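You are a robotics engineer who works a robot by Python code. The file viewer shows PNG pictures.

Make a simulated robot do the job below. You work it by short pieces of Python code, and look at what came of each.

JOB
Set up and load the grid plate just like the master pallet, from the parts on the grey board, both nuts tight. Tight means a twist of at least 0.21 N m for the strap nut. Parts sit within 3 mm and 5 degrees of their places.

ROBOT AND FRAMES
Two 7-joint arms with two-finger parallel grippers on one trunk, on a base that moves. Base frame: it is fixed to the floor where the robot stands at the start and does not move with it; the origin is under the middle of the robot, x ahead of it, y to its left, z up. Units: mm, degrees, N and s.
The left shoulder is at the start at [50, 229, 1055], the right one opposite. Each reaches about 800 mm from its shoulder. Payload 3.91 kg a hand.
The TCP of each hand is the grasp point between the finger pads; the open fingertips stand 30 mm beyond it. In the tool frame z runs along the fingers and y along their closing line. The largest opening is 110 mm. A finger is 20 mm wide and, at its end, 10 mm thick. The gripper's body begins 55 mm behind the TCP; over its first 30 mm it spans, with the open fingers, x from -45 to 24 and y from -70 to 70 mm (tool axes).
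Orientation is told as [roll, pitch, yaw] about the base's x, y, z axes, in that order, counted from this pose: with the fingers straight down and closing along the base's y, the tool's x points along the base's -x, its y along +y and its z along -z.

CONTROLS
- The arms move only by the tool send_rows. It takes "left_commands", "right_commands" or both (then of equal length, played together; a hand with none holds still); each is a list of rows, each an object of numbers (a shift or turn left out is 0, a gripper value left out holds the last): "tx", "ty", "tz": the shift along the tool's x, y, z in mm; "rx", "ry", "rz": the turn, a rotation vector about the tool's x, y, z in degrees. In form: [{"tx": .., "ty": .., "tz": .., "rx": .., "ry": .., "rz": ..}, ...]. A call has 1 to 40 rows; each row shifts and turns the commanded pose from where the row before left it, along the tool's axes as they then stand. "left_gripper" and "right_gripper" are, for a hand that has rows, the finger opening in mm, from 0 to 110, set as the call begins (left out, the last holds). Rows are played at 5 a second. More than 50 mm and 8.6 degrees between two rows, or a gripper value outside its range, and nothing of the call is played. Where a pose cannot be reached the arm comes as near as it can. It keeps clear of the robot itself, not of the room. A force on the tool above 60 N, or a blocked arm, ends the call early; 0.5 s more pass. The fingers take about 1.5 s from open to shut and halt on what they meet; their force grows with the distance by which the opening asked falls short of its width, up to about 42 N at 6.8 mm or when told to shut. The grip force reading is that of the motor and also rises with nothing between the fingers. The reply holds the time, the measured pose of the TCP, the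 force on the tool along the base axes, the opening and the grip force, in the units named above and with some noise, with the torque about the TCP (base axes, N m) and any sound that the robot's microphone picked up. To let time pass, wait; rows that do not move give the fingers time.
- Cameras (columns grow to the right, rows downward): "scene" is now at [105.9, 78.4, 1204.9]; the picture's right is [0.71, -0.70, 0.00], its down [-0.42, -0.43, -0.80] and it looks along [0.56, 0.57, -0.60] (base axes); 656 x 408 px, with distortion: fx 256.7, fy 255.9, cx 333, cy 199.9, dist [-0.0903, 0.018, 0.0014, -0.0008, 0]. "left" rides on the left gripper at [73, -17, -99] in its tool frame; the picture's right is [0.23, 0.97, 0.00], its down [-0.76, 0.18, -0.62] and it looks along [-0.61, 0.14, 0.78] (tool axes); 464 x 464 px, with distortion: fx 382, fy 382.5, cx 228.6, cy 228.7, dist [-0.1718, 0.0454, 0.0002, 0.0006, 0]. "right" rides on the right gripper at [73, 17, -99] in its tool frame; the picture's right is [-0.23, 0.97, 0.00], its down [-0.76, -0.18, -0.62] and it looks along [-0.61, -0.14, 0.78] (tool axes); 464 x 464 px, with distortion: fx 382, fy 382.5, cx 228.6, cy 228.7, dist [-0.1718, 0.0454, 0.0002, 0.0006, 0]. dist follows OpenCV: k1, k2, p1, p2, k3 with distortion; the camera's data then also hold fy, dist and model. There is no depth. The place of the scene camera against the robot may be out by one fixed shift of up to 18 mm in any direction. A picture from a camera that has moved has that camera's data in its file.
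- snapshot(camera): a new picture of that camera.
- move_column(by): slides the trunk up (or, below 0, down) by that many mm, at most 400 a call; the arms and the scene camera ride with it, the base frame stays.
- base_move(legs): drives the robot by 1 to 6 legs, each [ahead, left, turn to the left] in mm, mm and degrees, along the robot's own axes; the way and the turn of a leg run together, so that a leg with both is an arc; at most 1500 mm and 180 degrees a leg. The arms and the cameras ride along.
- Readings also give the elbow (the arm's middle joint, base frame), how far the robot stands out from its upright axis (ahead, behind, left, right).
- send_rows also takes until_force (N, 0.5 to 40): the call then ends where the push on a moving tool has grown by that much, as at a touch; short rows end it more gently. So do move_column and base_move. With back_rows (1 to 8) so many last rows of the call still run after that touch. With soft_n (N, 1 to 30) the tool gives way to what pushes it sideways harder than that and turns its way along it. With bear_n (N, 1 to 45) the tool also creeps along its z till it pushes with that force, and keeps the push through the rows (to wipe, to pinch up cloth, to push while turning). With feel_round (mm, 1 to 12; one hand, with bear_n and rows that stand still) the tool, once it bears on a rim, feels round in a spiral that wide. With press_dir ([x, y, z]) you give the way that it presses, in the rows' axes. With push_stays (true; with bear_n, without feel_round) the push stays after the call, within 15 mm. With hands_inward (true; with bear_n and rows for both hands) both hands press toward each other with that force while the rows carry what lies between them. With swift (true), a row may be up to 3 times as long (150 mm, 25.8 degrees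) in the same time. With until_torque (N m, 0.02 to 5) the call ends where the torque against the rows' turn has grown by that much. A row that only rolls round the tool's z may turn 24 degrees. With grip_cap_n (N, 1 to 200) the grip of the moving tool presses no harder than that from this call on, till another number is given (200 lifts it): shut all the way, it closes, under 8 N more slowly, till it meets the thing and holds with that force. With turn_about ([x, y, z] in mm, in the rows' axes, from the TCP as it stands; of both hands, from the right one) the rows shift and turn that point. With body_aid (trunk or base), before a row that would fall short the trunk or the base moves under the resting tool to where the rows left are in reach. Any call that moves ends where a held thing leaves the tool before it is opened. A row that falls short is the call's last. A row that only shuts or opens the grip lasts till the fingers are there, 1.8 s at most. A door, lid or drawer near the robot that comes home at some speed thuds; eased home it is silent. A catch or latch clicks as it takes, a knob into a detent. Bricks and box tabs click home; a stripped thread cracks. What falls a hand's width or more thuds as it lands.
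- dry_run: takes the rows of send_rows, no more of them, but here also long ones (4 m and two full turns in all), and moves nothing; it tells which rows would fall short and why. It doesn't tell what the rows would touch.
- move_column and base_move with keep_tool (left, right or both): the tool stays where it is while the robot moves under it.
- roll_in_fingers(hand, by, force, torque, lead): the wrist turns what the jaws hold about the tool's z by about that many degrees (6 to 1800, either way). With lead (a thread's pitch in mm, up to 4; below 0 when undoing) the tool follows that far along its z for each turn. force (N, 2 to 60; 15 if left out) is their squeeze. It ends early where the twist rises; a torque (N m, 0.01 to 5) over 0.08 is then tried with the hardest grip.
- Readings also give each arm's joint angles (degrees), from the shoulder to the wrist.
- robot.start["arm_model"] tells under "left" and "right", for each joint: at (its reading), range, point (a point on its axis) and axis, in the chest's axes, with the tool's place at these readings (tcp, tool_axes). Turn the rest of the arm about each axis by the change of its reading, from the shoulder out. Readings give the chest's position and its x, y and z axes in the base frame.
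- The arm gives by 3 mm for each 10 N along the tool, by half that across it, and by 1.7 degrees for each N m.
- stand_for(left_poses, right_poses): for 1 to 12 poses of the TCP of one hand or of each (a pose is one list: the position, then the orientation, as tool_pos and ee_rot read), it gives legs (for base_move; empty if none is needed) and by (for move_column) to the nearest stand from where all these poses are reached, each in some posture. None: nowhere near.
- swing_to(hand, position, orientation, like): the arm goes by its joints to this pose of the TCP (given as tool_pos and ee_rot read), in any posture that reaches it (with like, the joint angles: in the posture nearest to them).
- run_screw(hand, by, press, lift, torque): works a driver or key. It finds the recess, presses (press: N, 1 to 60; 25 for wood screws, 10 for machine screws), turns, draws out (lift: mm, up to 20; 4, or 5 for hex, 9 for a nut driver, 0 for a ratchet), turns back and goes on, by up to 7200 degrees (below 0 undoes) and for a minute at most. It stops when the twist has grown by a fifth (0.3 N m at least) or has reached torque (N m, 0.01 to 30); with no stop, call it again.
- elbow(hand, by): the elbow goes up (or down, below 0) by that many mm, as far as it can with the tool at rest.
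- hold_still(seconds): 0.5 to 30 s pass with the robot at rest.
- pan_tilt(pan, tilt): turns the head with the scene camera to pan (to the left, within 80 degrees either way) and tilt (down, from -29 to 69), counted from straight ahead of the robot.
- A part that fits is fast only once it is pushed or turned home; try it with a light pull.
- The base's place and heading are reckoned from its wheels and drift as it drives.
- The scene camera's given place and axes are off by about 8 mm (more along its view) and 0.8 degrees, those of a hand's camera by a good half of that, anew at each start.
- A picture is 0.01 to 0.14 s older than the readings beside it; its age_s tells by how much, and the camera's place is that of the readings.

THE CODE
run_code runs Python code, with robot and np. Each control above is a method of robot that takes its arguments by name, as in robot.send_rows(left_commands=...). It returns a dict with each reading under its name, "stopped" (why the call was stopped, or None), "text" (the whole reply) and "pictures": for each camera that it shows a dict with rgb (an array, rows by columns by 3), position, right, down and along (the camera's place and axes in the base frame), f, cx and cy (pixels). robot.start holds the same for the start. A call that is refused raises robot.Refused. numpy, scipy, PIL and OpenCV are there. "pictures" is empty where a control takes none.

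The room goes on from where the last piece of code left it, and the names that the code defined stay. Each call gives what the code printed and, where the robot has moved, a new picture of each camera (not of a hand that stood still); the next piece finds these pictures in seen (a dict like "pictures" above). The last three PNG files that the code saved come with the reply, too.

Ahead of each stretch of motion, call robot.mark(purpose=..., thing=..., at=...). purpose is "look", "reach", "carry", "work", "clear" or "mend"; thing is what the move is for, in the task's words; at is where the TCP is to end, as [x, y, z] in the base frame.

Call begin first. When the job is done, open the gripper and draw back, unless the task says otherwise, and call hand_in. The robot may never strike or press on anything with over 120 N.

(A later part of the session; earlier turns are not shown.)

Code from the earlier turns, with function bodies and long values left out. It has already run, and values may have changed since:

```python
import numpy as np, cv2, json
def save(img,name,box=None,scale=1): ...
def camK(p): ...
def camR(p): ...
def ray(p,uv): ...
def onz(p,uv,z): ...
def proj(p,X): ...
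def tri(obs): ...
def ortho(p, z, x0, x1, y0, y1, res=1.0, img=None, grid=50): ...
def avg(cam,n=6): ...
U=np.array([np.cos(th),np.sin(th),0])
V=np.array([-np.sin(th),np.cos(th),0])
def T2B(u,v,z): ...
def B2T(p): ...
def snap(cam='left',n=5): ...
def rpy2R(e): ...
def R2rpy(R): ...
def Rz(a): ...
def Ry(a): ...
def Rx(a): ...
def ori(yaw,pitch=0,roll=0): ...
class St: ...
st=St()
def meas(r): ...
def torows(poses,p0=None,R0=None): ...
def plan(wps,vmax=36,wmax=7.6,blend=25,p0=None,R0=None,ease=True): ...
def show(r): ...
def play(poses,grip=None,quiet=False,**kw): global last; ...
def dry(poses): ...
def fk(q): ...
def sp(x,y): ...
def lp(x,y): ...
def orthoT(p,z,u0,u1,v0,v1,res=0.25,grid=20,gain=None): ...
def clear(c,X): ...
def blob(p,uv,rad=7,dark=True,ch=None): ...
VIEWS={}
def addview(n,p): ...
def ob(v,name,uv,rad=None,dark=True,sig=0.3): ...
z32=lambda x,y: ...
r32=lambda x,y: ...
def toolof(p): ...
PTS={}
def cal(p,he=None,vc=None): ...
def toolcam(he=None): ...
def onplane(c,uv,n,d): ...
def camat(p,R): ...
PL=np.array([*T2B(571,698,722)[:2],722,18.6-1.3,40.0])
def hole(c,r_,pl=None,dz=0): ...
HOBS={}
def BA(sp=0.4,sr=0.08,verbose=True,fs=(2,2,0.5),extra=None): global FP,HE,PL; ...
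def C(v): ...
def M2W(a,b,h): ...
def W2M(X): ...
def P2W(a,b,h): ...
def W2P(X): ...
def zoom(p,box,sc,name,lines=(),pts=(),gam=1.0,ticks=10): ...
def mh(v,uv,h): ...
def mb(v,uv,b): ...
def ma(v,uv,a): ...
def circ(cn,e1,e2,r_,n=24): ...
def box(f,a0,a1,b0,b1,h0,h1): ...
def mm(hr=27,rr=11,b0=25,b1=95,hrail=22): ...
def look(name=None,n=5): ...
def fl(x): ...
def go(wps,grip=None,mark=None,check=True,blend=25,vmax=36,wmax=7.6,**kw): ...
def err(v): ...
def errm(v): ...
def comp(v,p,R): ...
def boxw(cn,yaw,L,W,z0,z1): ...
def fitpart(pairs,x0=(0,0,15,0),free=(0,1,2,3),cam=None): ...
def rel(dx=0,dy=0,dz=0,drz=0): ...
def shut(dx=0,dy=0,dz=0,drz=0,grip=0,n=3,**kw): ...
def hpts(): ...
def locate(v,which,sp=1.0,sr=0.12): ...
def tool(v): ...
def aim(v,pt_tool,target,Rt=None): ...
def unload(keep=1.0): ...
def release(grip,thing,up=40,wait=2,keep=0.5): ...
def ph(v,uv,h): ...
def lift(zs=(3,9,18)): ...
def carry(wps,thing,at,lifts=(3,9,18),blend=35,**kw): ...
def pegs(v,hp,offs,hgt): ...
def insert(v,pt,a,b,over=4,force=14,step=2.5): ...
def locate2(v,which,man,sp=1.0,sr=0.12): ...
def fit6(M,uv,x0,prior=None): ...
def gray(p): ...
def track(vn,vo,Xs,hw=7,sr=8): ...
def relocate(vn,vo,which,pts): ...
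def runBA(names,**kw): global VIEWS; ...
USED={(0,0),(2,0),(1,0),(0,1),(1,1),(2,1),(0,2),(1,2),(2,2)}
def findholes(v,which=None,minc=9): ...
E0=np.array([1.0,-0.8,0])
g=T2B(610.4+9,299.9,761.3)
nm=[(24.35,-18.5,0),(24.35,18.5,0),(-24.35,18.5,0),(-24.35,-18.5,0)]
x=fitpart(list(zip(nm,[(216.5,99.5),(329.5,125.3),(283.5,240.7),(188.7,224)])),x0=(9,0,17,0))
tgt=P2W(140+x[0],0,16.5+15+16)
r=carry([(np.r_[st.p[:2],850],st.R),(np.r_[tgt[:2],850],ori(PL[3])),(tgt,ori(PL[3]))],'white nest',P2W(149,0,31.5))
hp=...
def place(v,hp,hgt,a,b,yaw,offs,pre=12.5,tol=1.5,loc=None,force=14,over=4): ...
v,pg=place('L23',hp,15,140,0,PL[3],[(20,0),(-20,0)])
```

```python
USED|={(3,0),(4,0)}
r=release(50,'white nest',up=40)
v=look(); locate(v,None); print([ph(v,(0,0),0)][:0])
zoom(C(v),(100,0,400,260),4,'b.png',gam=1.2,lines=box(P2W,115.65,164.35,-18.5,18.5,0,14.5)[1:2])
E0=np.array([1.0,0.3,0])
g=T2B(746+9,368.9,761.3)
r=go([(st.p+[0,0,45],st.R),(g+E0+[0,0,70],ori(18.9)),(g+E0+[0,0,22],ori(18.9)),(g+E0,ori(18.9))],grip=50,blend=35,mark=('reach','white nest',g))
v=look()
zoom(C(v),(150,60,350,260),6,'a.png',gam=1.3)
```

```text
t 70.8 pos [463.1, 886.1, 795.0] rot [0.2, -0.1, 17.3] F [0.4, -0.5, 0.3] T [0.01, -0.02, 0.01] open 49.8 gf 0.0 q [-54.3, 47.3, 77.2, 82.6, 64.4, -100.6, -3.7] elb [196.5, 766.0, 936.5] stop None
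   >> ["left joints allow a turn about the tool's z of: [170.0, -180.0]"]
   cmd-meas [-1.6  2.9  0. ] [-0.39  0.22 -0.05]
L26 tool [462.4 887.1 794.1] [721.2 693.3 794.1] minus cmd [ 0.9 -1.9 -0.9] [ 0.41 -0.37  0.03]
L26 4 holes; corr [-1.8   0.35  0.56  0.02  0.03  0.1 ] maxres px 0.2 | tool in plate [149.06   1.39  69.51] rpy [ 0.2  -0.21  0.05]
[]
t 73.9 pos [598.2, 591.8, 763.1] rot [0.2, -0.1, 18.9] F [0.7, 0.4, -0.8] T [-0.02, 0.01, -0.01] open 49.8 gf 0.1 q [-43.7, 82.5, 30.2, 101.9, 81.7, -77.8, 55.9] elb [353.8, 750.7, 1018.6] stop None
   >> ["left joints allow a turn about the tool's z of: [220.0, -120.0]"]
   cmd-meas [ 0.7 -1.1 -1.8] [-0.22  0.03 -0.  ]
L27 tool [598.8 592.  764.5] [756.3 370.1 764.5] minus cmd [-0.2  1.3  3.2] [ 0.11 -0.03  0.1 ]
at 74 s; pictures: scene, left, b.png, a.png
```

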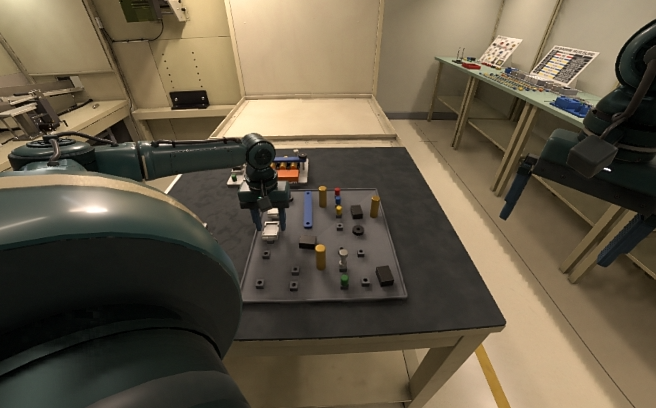

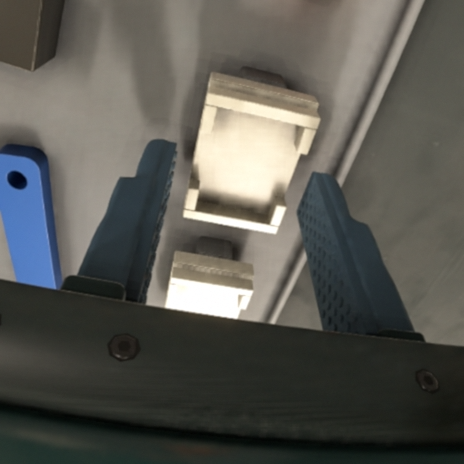

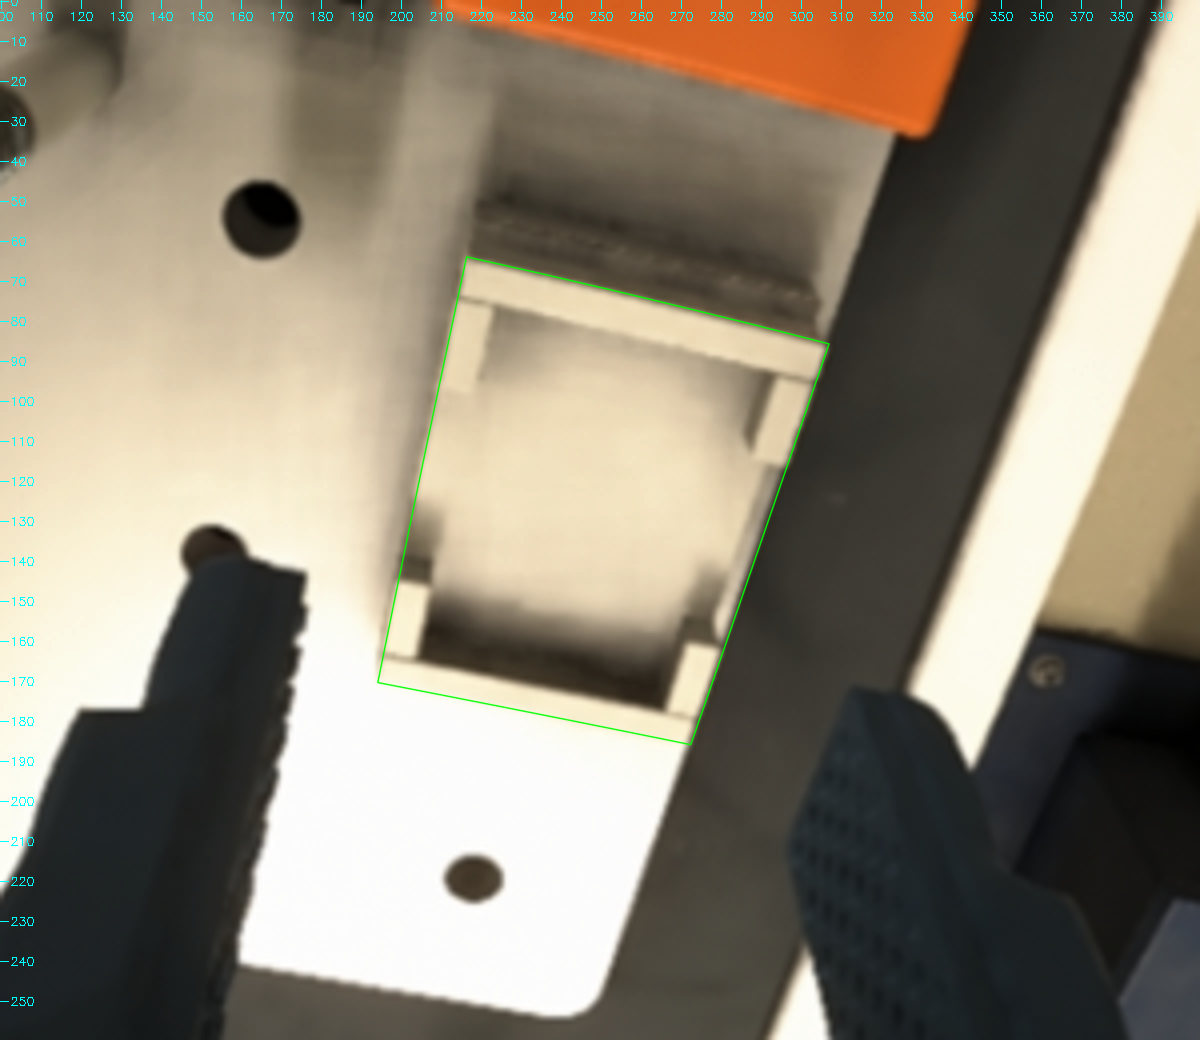

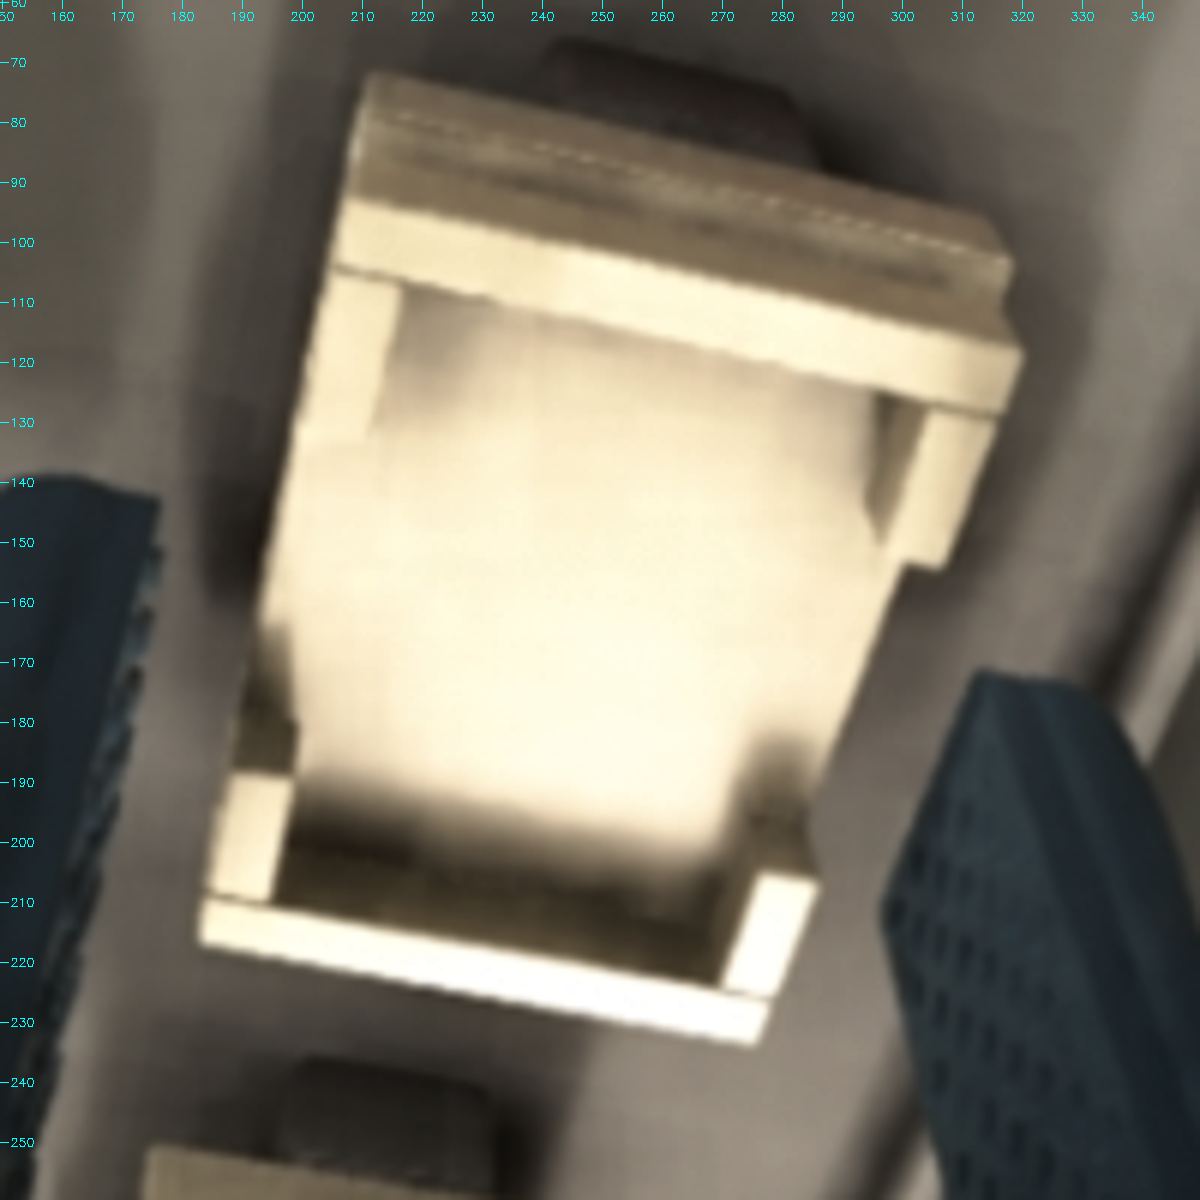

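```python
x=fitpart(list(zip(nm,[(207.2,92.7),(320.3,117.8),(275.3,234),(182.5,217)])),x0=(9,0,17,0))
r=shut(dx=0,dy=x[1],dz=x[2]-16.8,drz=x[3])
assert 34<r['left_opening']<39
E1=np.array([1.2,0.6,0])
tgt=P2W(180+x[0],120,16.8+15+16)+E1
r=carry([(np.r_[st.p[:2],825],st.R),(np.r_[tgt[:2],825],ori(PL[3])),(tgt,ori(PL[3]))],'white nest',P2W(189,120,31.5))
v=look(); locate(v,None)
zoom(C(v),(150,60,350,260),6,'a.png',gam=1.3)
```

```text
part [ 9.14 -0.53 19.16 -0.04] res [-0.3 -0.3 -0.1  0.8  0.8 -0.2 -0.2 -0.3]
t 74.6 pos [598.9, 589.3, 761.2] rot [0.1, -0.1, 18.9] F [0.7, 0.1, 1.3] T [0.0, 0.02, -0.01] open 36.3 gf 42.1 q [-43.8, 82.9, 29.5, 101.8, 81.8, -77.0, 56.2] elb [355.8, 749.8, 1019.4] stop None
   >> ["left joints allow a turn about the tool's z of: [220.0, -120.0]"]
   cmd-meas [ 0.2  0.9 -2.3] [-0.13  0.06  0.04]
t 77.6 pos [535.0, 788.7, 772.5] rot [0.2, -0.2, 17.3] F [0.2, 0.2, -1.4] T [-0.02, 0.01, 0.0] open 36.0 gf 41.6 q [-48.4, 54.6, 61.0, 91.0, 67.1, -96.7, 16.3] elb [237.2, 761.0, 937.9] stop None
   >> ["left joints allow a turn about the tool's z of: [190.0, -170.0]"]
   cmd-meas [ 0.4 -1.9  0.4] [-0.25  0.13  0.03]
L28 tool [534.3 788.5 774.7] [757.9 576.9 774.7] minus cmd [-1.1  1.7  1.8] [ 0.27 -0.25 -0.02]
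L28 3 holes; corr [-0.76  0.02 -0.21 -0.01  0.01  0.05] maxres px 0.075 | tool in plate [189.22 117.59  49.34] rpy [ 0.17 -0.3   0.03]
at 78 s; pictures: scene, left, a.png
```

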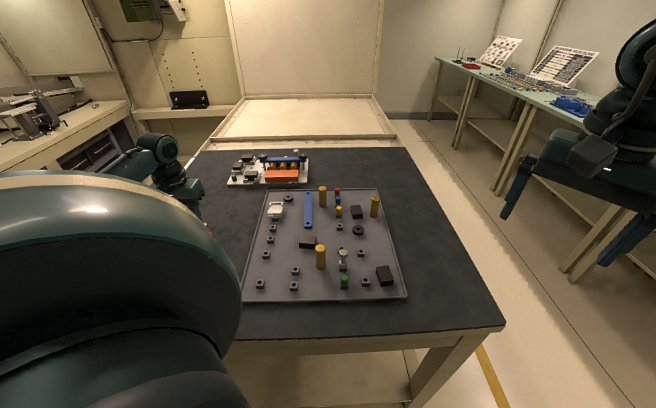

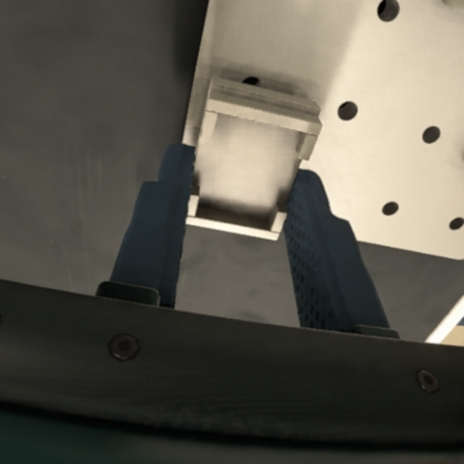

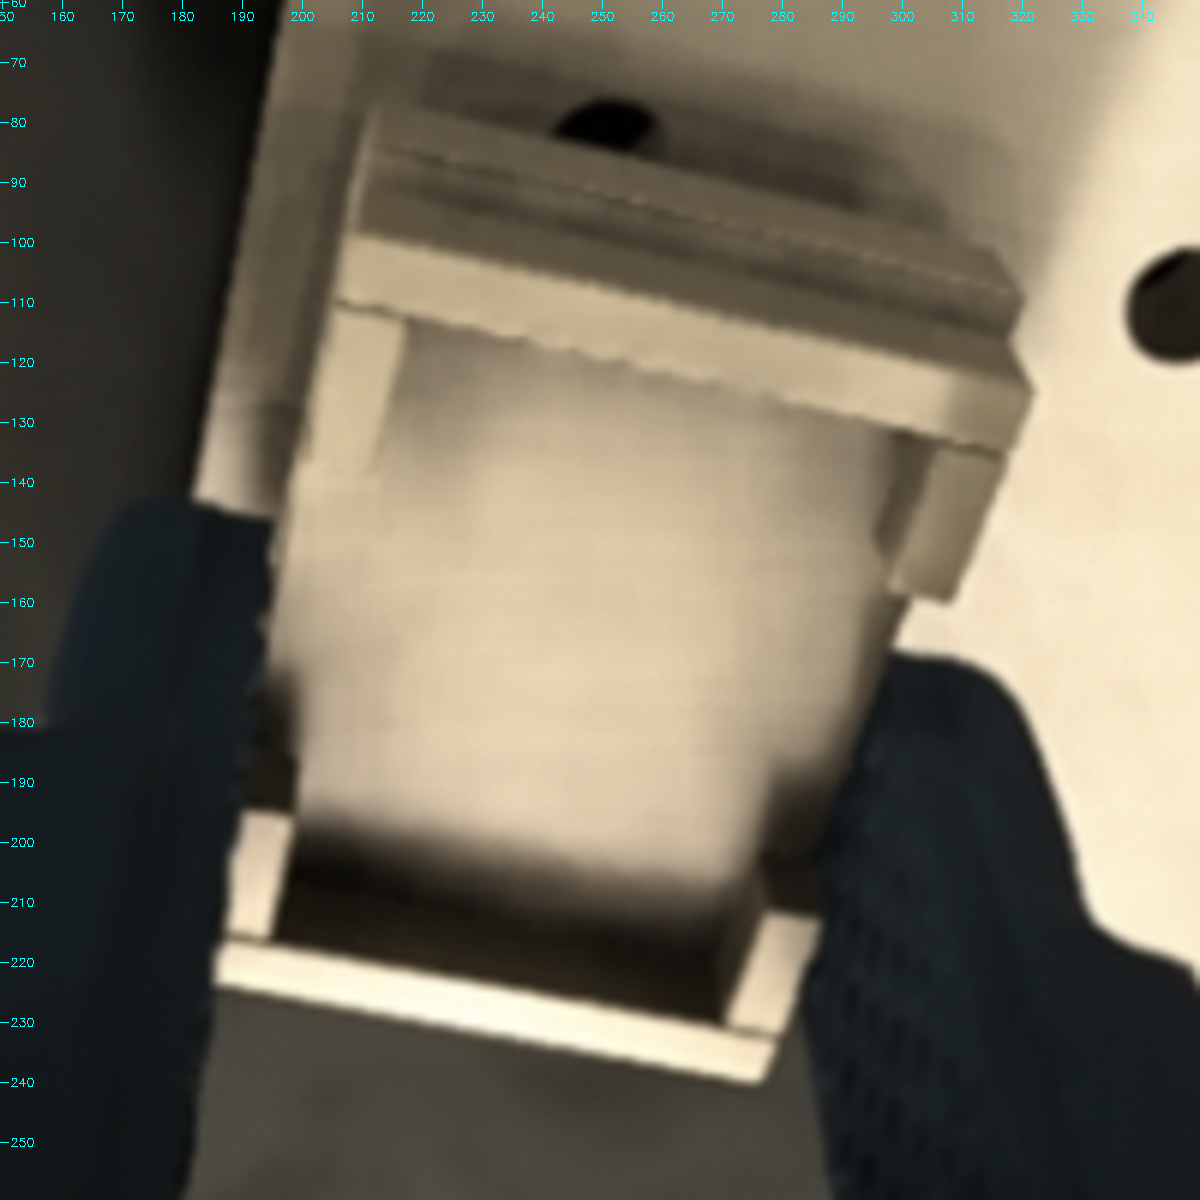

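```python
hp=fitpart(list(zip(nm,[(208.5,98.7),(322.3,124.5),(276.7,240.3),(185,223.5)])),x0=(9,0,17,0))
v,pg=place('L28',hp,14.5,180,120,PL[3],[(20,0),(-20,0)])
```

```text
part [ 7.84  0.37 17.27 -0.2 ] res [-0.1  0.4  0.1  0.5  1.2 -0.6 -1.2 -0.5]
pegs [161.55 117.2   17.42 201.55 117.04  17.63]
L29 tool [533.9 785.5 769.6] [756.5 574.1 769.6] minus cmd [-1.   1.8  1.7] [-0.03 -0.    0.31]
L29 4 holes; corr [-0.49 -0.74 -1.13 -0.04  0.01  0.02] maxres px 0.05 | tool in plate [187.97 121.18  43.31] rpy [-0.23  0.33  0.09]
pegs [159.95 121.05  11.7  199.95 120.84  11.47]
t 80.1 pos [535.8, 784.3, 755.5] rot [-0.1, 0.0, 16.9] F [-1.6, 3.2, 9.2] T [0.02, 0.04, 0.04] open 36.0 gf 41.6 q [-47.3, 54.0, 57.8, 90.1, 66.5, -94.2, 15.9] elb [235.5, 762.4, 929.3] stop None
   >> ["left joints allow a turn about the tool's z of: [190.0, -170.0]"]
   cmd-meas [-1.2  0.3 -3.2] [-0.16  0.27  0.19]
L30 tool [532.5 785.3 756.7] [755.2 574.5 756.7] minus cmd [-2.2  0.7  4.4] [ 0.42 -0.21 -0.05]
L30 3 holes; corr [ 0.68  0.26 -0.34 -0.01 -0.01  0.01] maxres px 0.025 | tool in plate [188.   120.27  31.23] rpy [ 0.16 -0.03 -0.27]
pegs [160.18 119.75  -0.55 200.18 119.79  -0.53]
at 80 s; pictures: scene, left
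```

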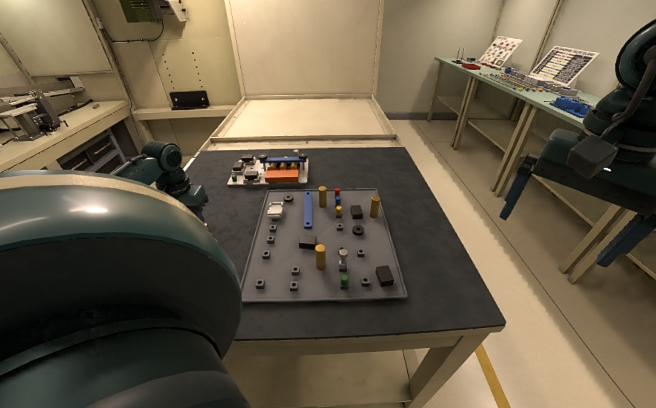

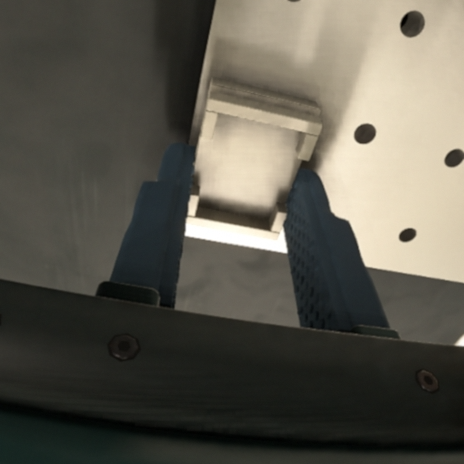

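```python
USED|={(4,3),(5,3)}
r=release(50,'white nest',up=35)
v=look(); locate(v,None)
zoom(C(v),(100,0,400,260),3,'b.png',gam=1.2,lines=box(P2W,155.65,204.35,101.5,138.5,0,14.5)[1:2])
E0=np.array([0.5,-0.3,-1.5])
g=T2B(827.5+9,369,761.3)
r=go([(st.p+[0,0,25],st.R),(g+E0+[0,0,55],ori(18.9)),(g+E0+[0,0,22],ori(18.9)),(g+E0,ori(18.9))],grip=50,blend=30,mark=('reach','white nest',g))
v=look()
zoom(C(v),(150,60,350,260),6,'a.png',gam=1.3)
```

```text
t 82.5 pos [533.3, 786.2, 791.1] rot [0.1, 0.0, 16.9] F [-0.1, -0.1, -0.4] T [0.03, 0.0, -0.01] open 49.8 gf 0.0 q [-49.4, 55.0, 63.6, 92.2, 68.2, -98.9, 16.5] elb [234.3, 766.7, 941.4] stop None
   >> ["left joints allow a turn about the tool's z of: [190.0, -160.0]"]
   cmd-meas [ 1.3 -1.6 -1.1] [-0.35  0.21  0.2 ]
L31 tool [532.9 785.9 791.5] [755.7 574.9 791.5] minus cmd [-1.7  1.3  1.5] [ 0.27 -0.22 -0.04]
L31 4 holes; corr [-0.66  0.89 -0.81 -0.03  0.01 -0.  ] maxres px 0.075 | tool in plate [187.46 118.87  65.57] rpy [ 0.    0.03 -0.28]
t 85.0 pos [676.1, 614.4, 759.9] rot [0.2, -0.1, 19.0] F [1.1, -0.5, -0.4] T [0.0, 0.01, 0.01] open 49.8 gf 0.0 q [-52.4, 104.0, 22.5, 79.5, 105.4, -62.0, 42.3] elb [425.7, 701.7, 1083.9] stop None
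   >> ["left joints allow a turn about the tool's z of: [210.0, -130.0]"]
   cmd-meas [-0.5  1.8 -0.1] [-0.22  0.03 -0.1 ]
L32 tool [674.9 615.3 761. ] [835.9 367.9 761. ] minus cmd [-0.7 -1.   1.2] [ 0.37 -0.    0.28]
at 85 s; pictures: scene, left, b.png, a.png
```

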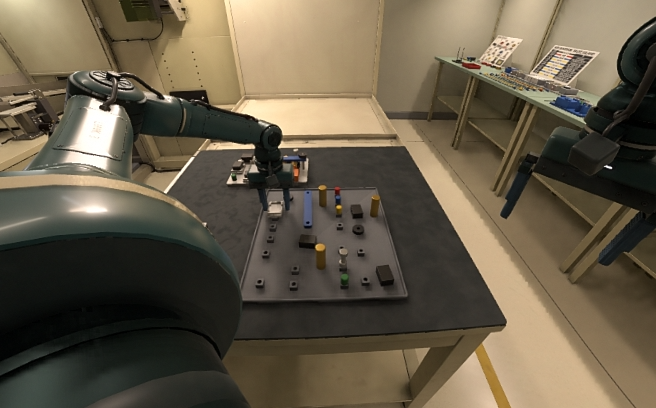

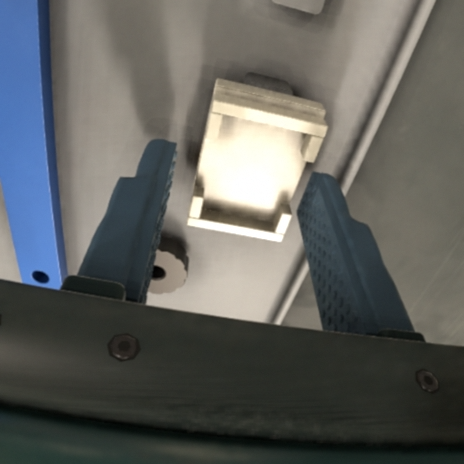

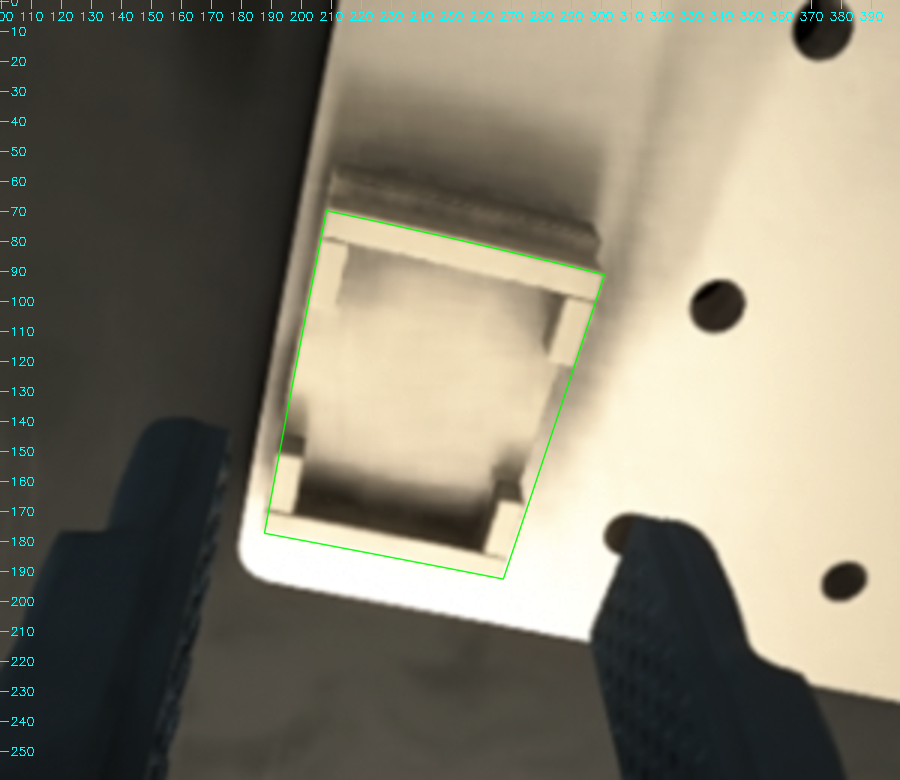

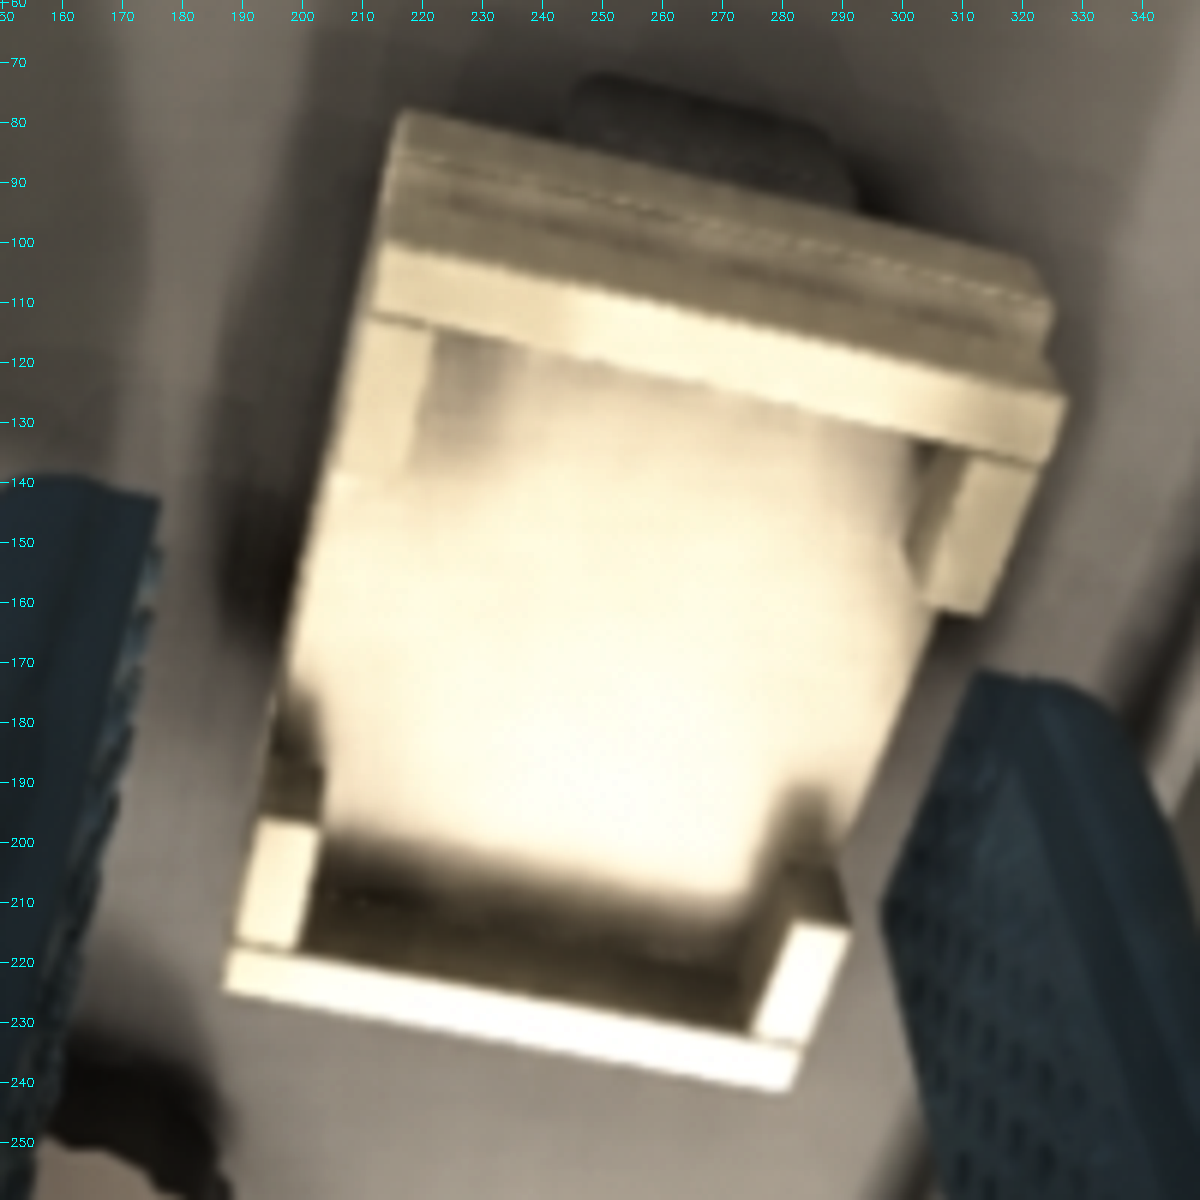

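```python
x=fitpart(list(zip(nm,[(213.5,100),(327.5,126),(281,241.7),(186.5,224.7)])),x0=(9,0,17,0))
r=shut(dx=0,dy=x[1],dz=x[2]-16.8,drz=x[3])
assert 34<r['left_opening']<39
E1=np.array([1.2,0.0,-1])
Y2=PL[3]-90
tgt=P2W(200,60+x[0],16.8+15+16)+E1
r=carry([(np.r_[st.p[:2],815],st.R),(np.r_[tgt[:2],815],ori(Y2)),(tgt,ori(Y2))],'white nest',P2W(200,68.5,31.5),blend=25)
v=look(); locate(v,None)
zoom(C(v),(150,60,350,260),6,'a.png',gam=1.3)
```

```text
part [ 8.28  1.62 16.03  0.11] res [-0.5 -0.3  0.1  0.6  0.3 -0.1  0.2 -0.3]
t 85.7 pos [674.7, 616.8, 760.3] rot [0.1, -0.1, 19.0] F [0.3, -0.7, -0.5] T [0.02, 0.0, 0.0] open 35.9 gf 42.3 q [-51.5, 103.2, 22.3, 79.9, 104.6, -62.4, 42.3] elb [422.2, 704.3, 1085.3] stop None
   >> ["left joints allow a turn about the tool's z of: [210.0, -130.0]"]
   cmd-meas [0.4 1.  0.3] [-0.13  0.06 -0.21]
t 89.9 pos [530.3, 835.7, 770.0] rot [0.1, 0.3, -72.5] F [0.5, 0.6, -0.5] T [0.01, 0.0, -0.03] open 35.9 gf 42.0 q [-48.4, 55.3, 63.2, 81.3, 66.1, -95.2, -82.9] elb [240.6, 763.4, 941.6] stop None
   >> ["left joints allow a turn about the tool's z of: [90.0, -270.0]"]
   cmd-meas [0.  3.1 1.9] [-0.32  0.01 -0.17]
L33 tool [529.3 837.1 771.4] [768.6 624.5 771.4] minus cmd [-1.  -1.7 -0.5] [ 0.29 -0.1   0.15]
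L33 5 holes; corr [-0.17  0.29 -0.44  0.05  0.01  0.09] maxres px 0.175 | tool in plate [199.58  69.66  45.9 ] rpy [  0.2    0.3  -89.76]
at 90 s; pictures: scene, left, a.png
```

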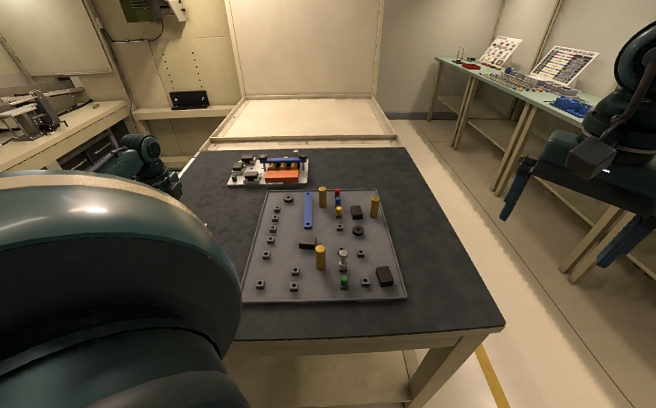

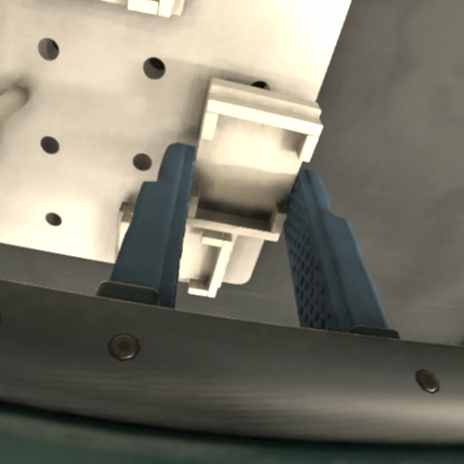

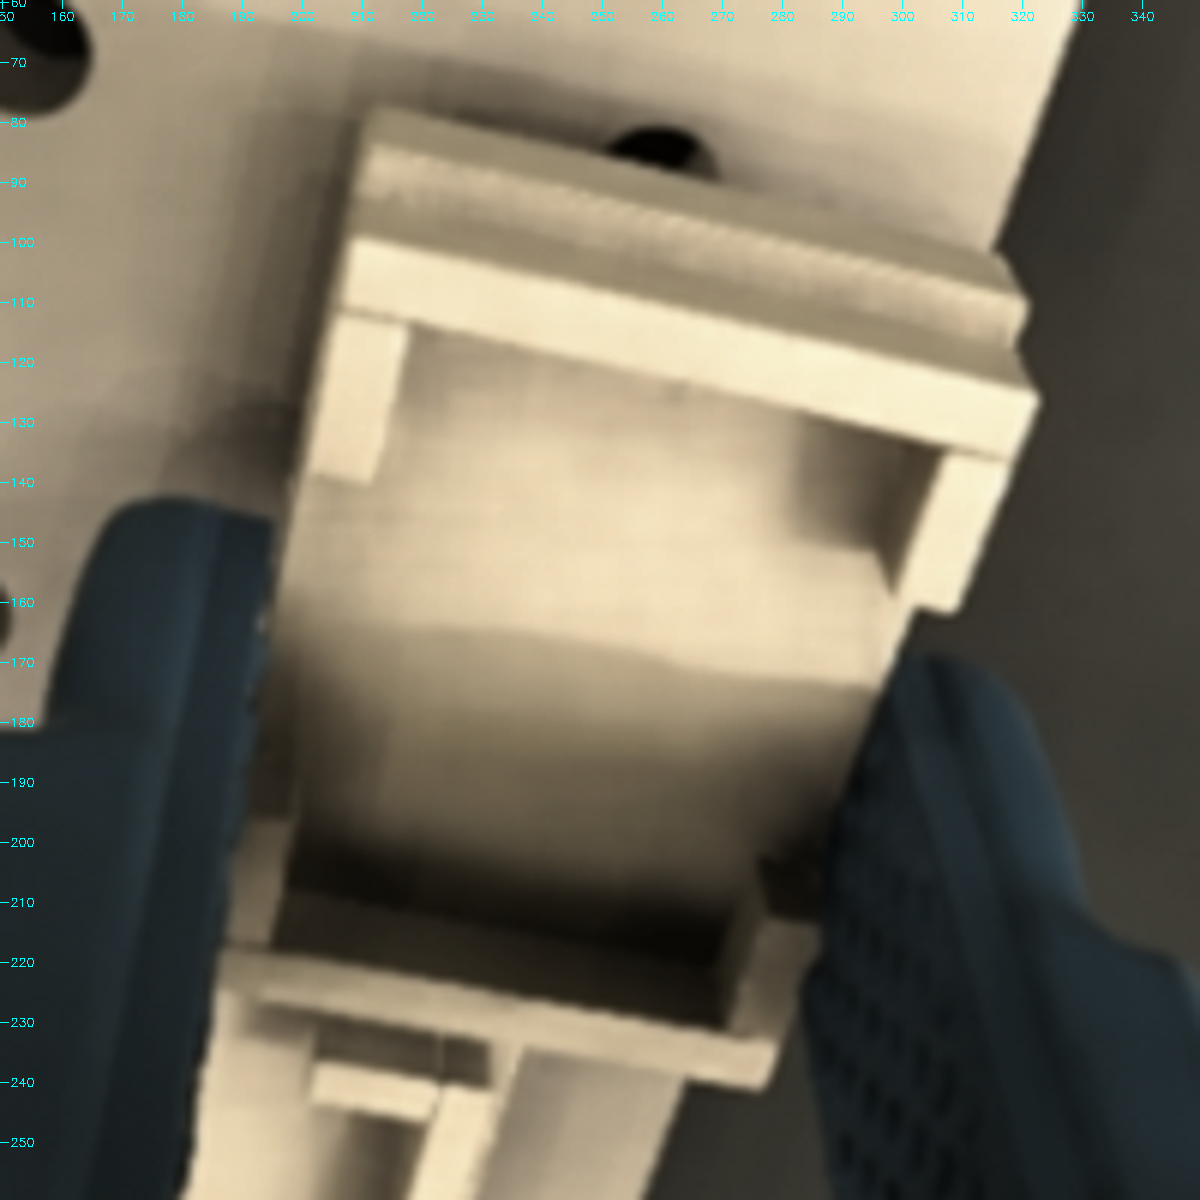

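```python
hp=fitpart(list(zip(nm,[(208.3,99.3),(323,125.7),(277,241.5),(185,224.5)])),x0=(9,0,17,0))
v,pg=place('L33',hp,14.5,200,60,Y2,[(20,0),(-20,0)])
```

```text
part [ 7.87  0.4  16.52 -0.17] res [ 0.1  0.5  0.1  0.2  1.2 -0.6 -1.3 -0.4]
pegs [199.91  41.63  15.03 200.2   81.63  14.82]
L34 tool [529.6 839.9 769.5] [769.8 627.1 769.5] minus cmd [-0.2 -0.6  0. ] [ 0.28 -0.36  0.19]
L34 5 holes; corr [-0.82 -0.77 -0.48  0.01 -0.02 -0.  ] maxres px 0.1 | tool in plate [199.74  67.83  43.96] rpy [  0.25  -0.13 -90.22]
pegs [200.33  40.04  12.88 200.29  80.04  12.98]
t 92.1 pos [530.5, 838.7, 755.0] rot [0.3, -0.1, -73.1] F [2.0, -1.1, 3.7] T [0.0, -0.03, 0.0] open 35.9 gf 42.0 q [-47.4, 54.7, 61.0, 79.7, 66.1, -92.9, -84.3] elb [239.6, 762.7, 937.8] stop None
   >> ["left joints allow a turn about the tool's z of: [90.0, -280.0]"]
   cmd-meas [-1.   1.7 -2.4] [-0.33  0.42  0.02]
L35 tool [529.6 838.8 757.4] [769.4 626.1 757.4] minus cmd [ 0.1 -1.6  4.8] [ 0.31 -0.54  0.09]
L35 4 holes; corr [-0.99  0.29 -1.42  0.03 -0.03  0.1 ] maxres px 0.175 | tool in plate [199.56  67.83  30.91] rpy [  0.45  -0.14 -90.22]
pegs [200.25  40.04  -0.17 200.22  80.04  -0.08]
at 92 s; pictures: scene, left
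```

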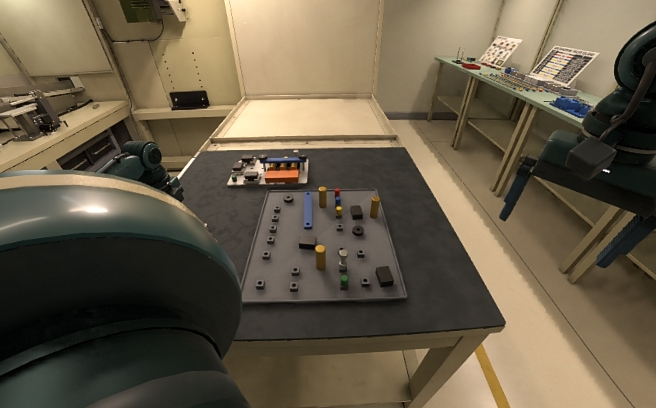

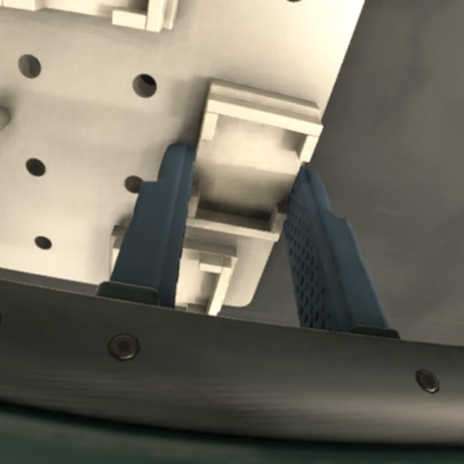

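```python
USED|={(5,1),(5,2)}
r=release(50,'white nest',up=35)
v=look(); locate(v,None)
zoom(C(v),(100,0,400,300),3,'b.png',gam=1.2,lines=box(P2W,181.5,218.5,35.65,84.35,0,14.5)[1:2])
c=C('L1'); PIN={n:onz(c,z32(*uv),749.7) for n,uv in[('yellow',(659,753)),('blue',(731,831)),('red',(797,900))]}
PIN['green']=PTS['green']; PIN['white']=PTS['white']
for n in PIN: print(n,B2T(PIN[n]))
E0=np.array([1.0,0.5,-0.5])
g=np.r_[PIN['green'][:2],749.7+13]
r=go([(st.p+[0,0,50],st.R),(g+E0+[0,0,85],ori(18.6)),(g+E0+[0,0,22],ori(18.6)),(g+E0,ori(18.6))],grip=30,blend=30,mark=('reach','green pin',g))
v=look()
zoom(C(v),(180,120,320,240),8,'a.png')
```

```text
t 94.5 pos [530.5, 838.9, 789.5] rot [-0.2, -0.3, -73.2] F [-0.6, -0.4, 0.5] T [0.04, 0.01, 0.0] open 50.1 gf 0.1 q [-48.9, 55.8, 66.7, 81.8, 66.7, -98.6, -83.8] elb [240.8, 766.2, 943.4] stop None
   >> ["left joints allow a turn about the tool's z of: [90.0, -270.0]"]
   cmd-meas [-1.   1.5  0. ] [ 0.   -0.    0.12]
L36 tool [528.1 836.7 790.5] [767.4 624.6 790.5] minus cmd [-1.3 -3.7  1. ] [ 0.1  -0.02  0.07]
L36 4 holes; corr [-0.25  1.7   0.43  0.02  0.01  0.06] maxres px 0.175 | tool in plate [198.71  68.27  65.85] rpy [ -0.14  -0.19 -90.28]
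yellow [816.34 194.97 749.7 ]
blue [860.12 194.86 749.7 ]
red [903.66 195.4  749.7 ]
green [591.61 193.28 749.7 ]
white [636.11 193.84 776.  ]
t 98.6 pos [498.2, 370.2, 762.4] rot [0.3, 0.1, 18.5] F [0.7, -0.3, -0.1] T [0.01, -0.02, 0.0] open 29.9 gf 0.1 q [-57.7, 128.2, 28.1, 123.8, 88.1, -50.6, 109.1] elb [481.8, 600.0, 1146.9] stop None
   >> ["left joints allow a turn about the tool's z of: [280.0, -60.0]"]
   cmd-meas [ 1.9  2.2 -0.2] [-0.25 -0.19  0.1 ]
L37 tool [497.9 370.1 763.3] [590.  192.  763.3] minus cmd [-2.1 -2.3  1.1] [ 0.39  0.2  -0.03]
at 99 s; pictures: scene, left, b.png, a.png
```

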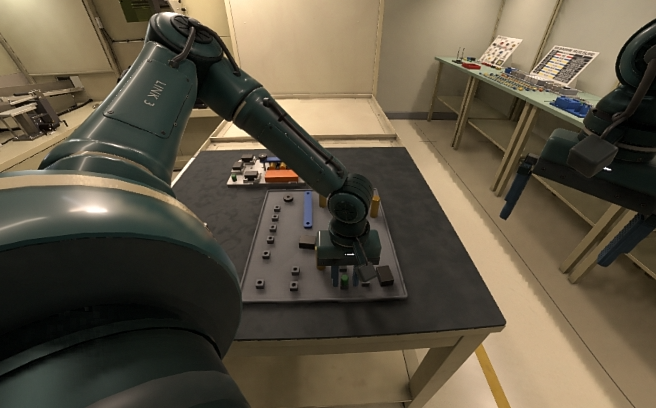

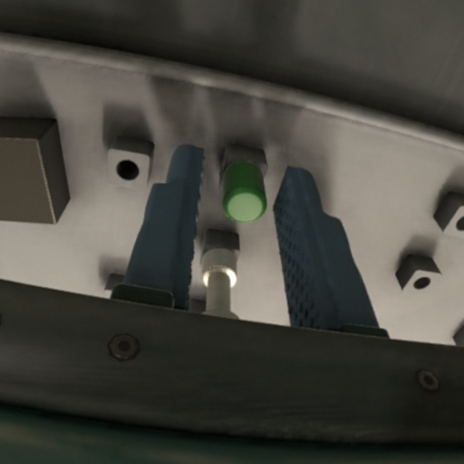

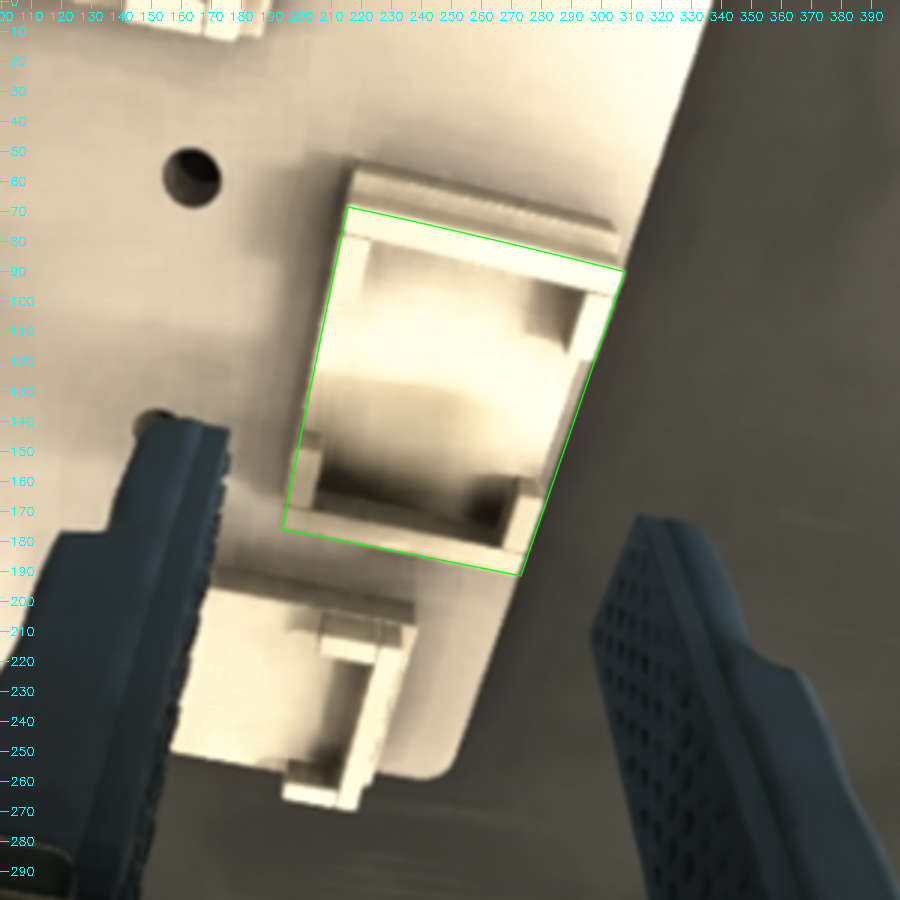

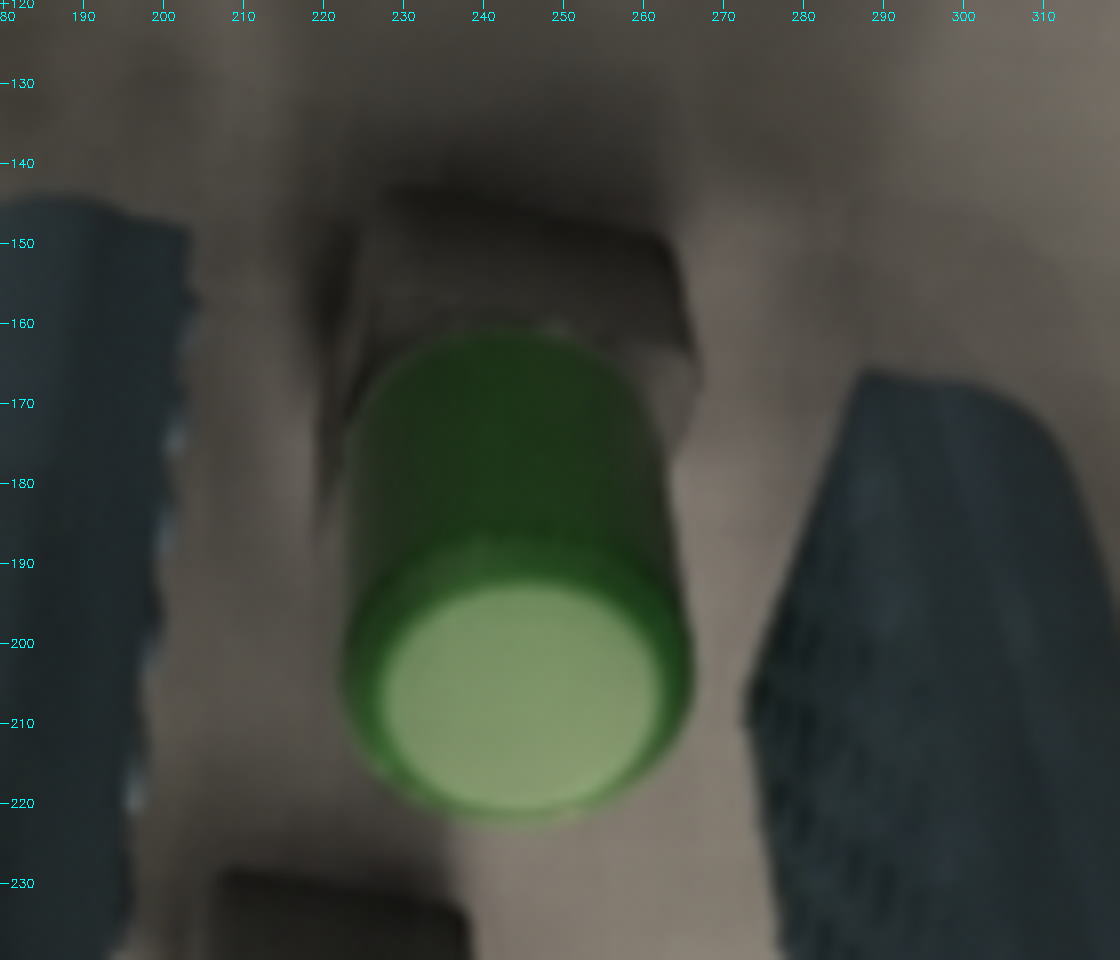

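```python
ZH=729.8
HOLD={'rB1':T2B(598.1,149.0,ZH),'rB2':T2B(678.1,149.4,ZH),'rA1':T2B(687.2,193.5,ZH),'rA2':T2B(767.2,193.9,ZH),'n11':T2B(590.4,299.8,ZH),'n12':T2B(630.4,300,ZH)}
def locB(v,names,extra=()):
    c=cal(VIEWS[v]); man=[]
    for n in names:
        X=HOLD[n]; uv=proj(c,X); rad=int(np.ceil(382*4/((X-c['position'])@c['along'])))+1
        b=blob(VIEWS[v],blob(VIEWS[v],uv,rad+1),rad); man.append((W2P(X),b,0.7)); print(n,uv,b)
    man+=[(W2P(X),uv,sg) for X,uv,sg in extra]
    return locate2(v,None,man)
t,R=locB('L37',['rB1','n12'],[(PIN['green'],(244.8,206.6),0.7)])
tc=toolcam(); zt=t[2]-749.7; xp=onplane(tc,(244.8,206.6),[0,0,1],zt); print(zt,xp)
print([onplane(tc,uv,[0,0,1],zt+z) for uv,z in[((227.2,207),0),((262.3,206),0),((245,192.5),0),((244.5,220.8),0),((243,160.3),19.5),((222,204),1.5),((266.5,203),1.5)]])
```

```text
rB1 [128.05 170.33] [127.26 169.56]
n12 [422.84 282.45] [421.53 282.59]
L37 0 holes; corr [-0.02  0.    0.01  0.05  0.    0.11] res px [ 0.7  0.6  0.9 -0.  -1.4 -0.5] | tool in plate [ 30.61 506.39  38.25] rpy [0.48 0.06 1.35]
13.655867844684508 [-1.75  1.73 13.66]
[array([-3.31, -4.27, 13.66]), array([-0.11,  7.67, 13.66]), array([ 3.97,  0.34, 13.66]), array([-7.84,  3.18, 13.66]), array([ 5.9 , -0.29, 33.16]), array([-3.49, -6.13, 15.16]), array([ 0.5 ,  9.16, 15.16])]
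at 99 s; pictures: none, as the robot has not moved
```

```python
r=shut(dx=xp[0],dy=xp[1])
assert 13<r['left_opening']<18
E1=np.array([1.0,0.8,-0.8])
tgt=P2W(200,0,13.6+19.5+16)+E1
r=carry([(np.r_[st.p[:2],855],st.R),(np.r_[tgt[:2],855],ori(PL[3])),(tgt,ori(PL[3]))],'green pin',P2W(200,0,33))
v=look(); locate(v,None)
zoom(C(v),(180,120,320,240),8,'a.png',gam=0.7)
```

```text
t 99.3 pos [499.6, 370.9, 761.5] rot [0.3, 0.2, 18.5] F [-2.5, -0.3, 0.4] T [-0.04, 0.06, 0.0] open 14.6 gf 41.7 q [-57.6, 127.8, 27.9, 123.6, 88.2, -50.6, 108.5] elb [482.7, 600.8, 1144.7] stop None
   >> ["left joints allow a turn about the tool's z of: [280.0, -60.0]"]
   cmd-meas [1.6 3.7 0.7] [-0.22 -0.29  0.1 ]
t 104.8 pos [509.1, 902.1, 773.2] rot [0.2, -0.1, 17.1] F [0.0, -0.3, 0.9] T [0.02, -0.01, 0.0] open 14.6 gf 42.0 q [-46.8, 55.4, 68.9, 68.9, 62.4, -95.9, -6.8] elb [243.0, 764.7, 939.6] stop None
   >> ["left joints allow a turn about the tool's z of: [170.0, -240.0]"]
   cmd-meas [0.7 2.7 0.2] [-0.22  0.04  0.23]
L38 tool [508.4 902.  774.8] [769.5 692.7 774.8] minus cmd [-1.4 -2.8  1.4] [ 0.37 -0.05 -0.09]
L38 2 holes; corr [-1.3   0.66 -0.48  0.02  0.01 -0.04] maxres px 0.05 | tool in plate [197.98   0.76  49.22] rpy [ 0.36 -0.15 -0.13]
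at 105 s; pictures: scene, left, a.png
```

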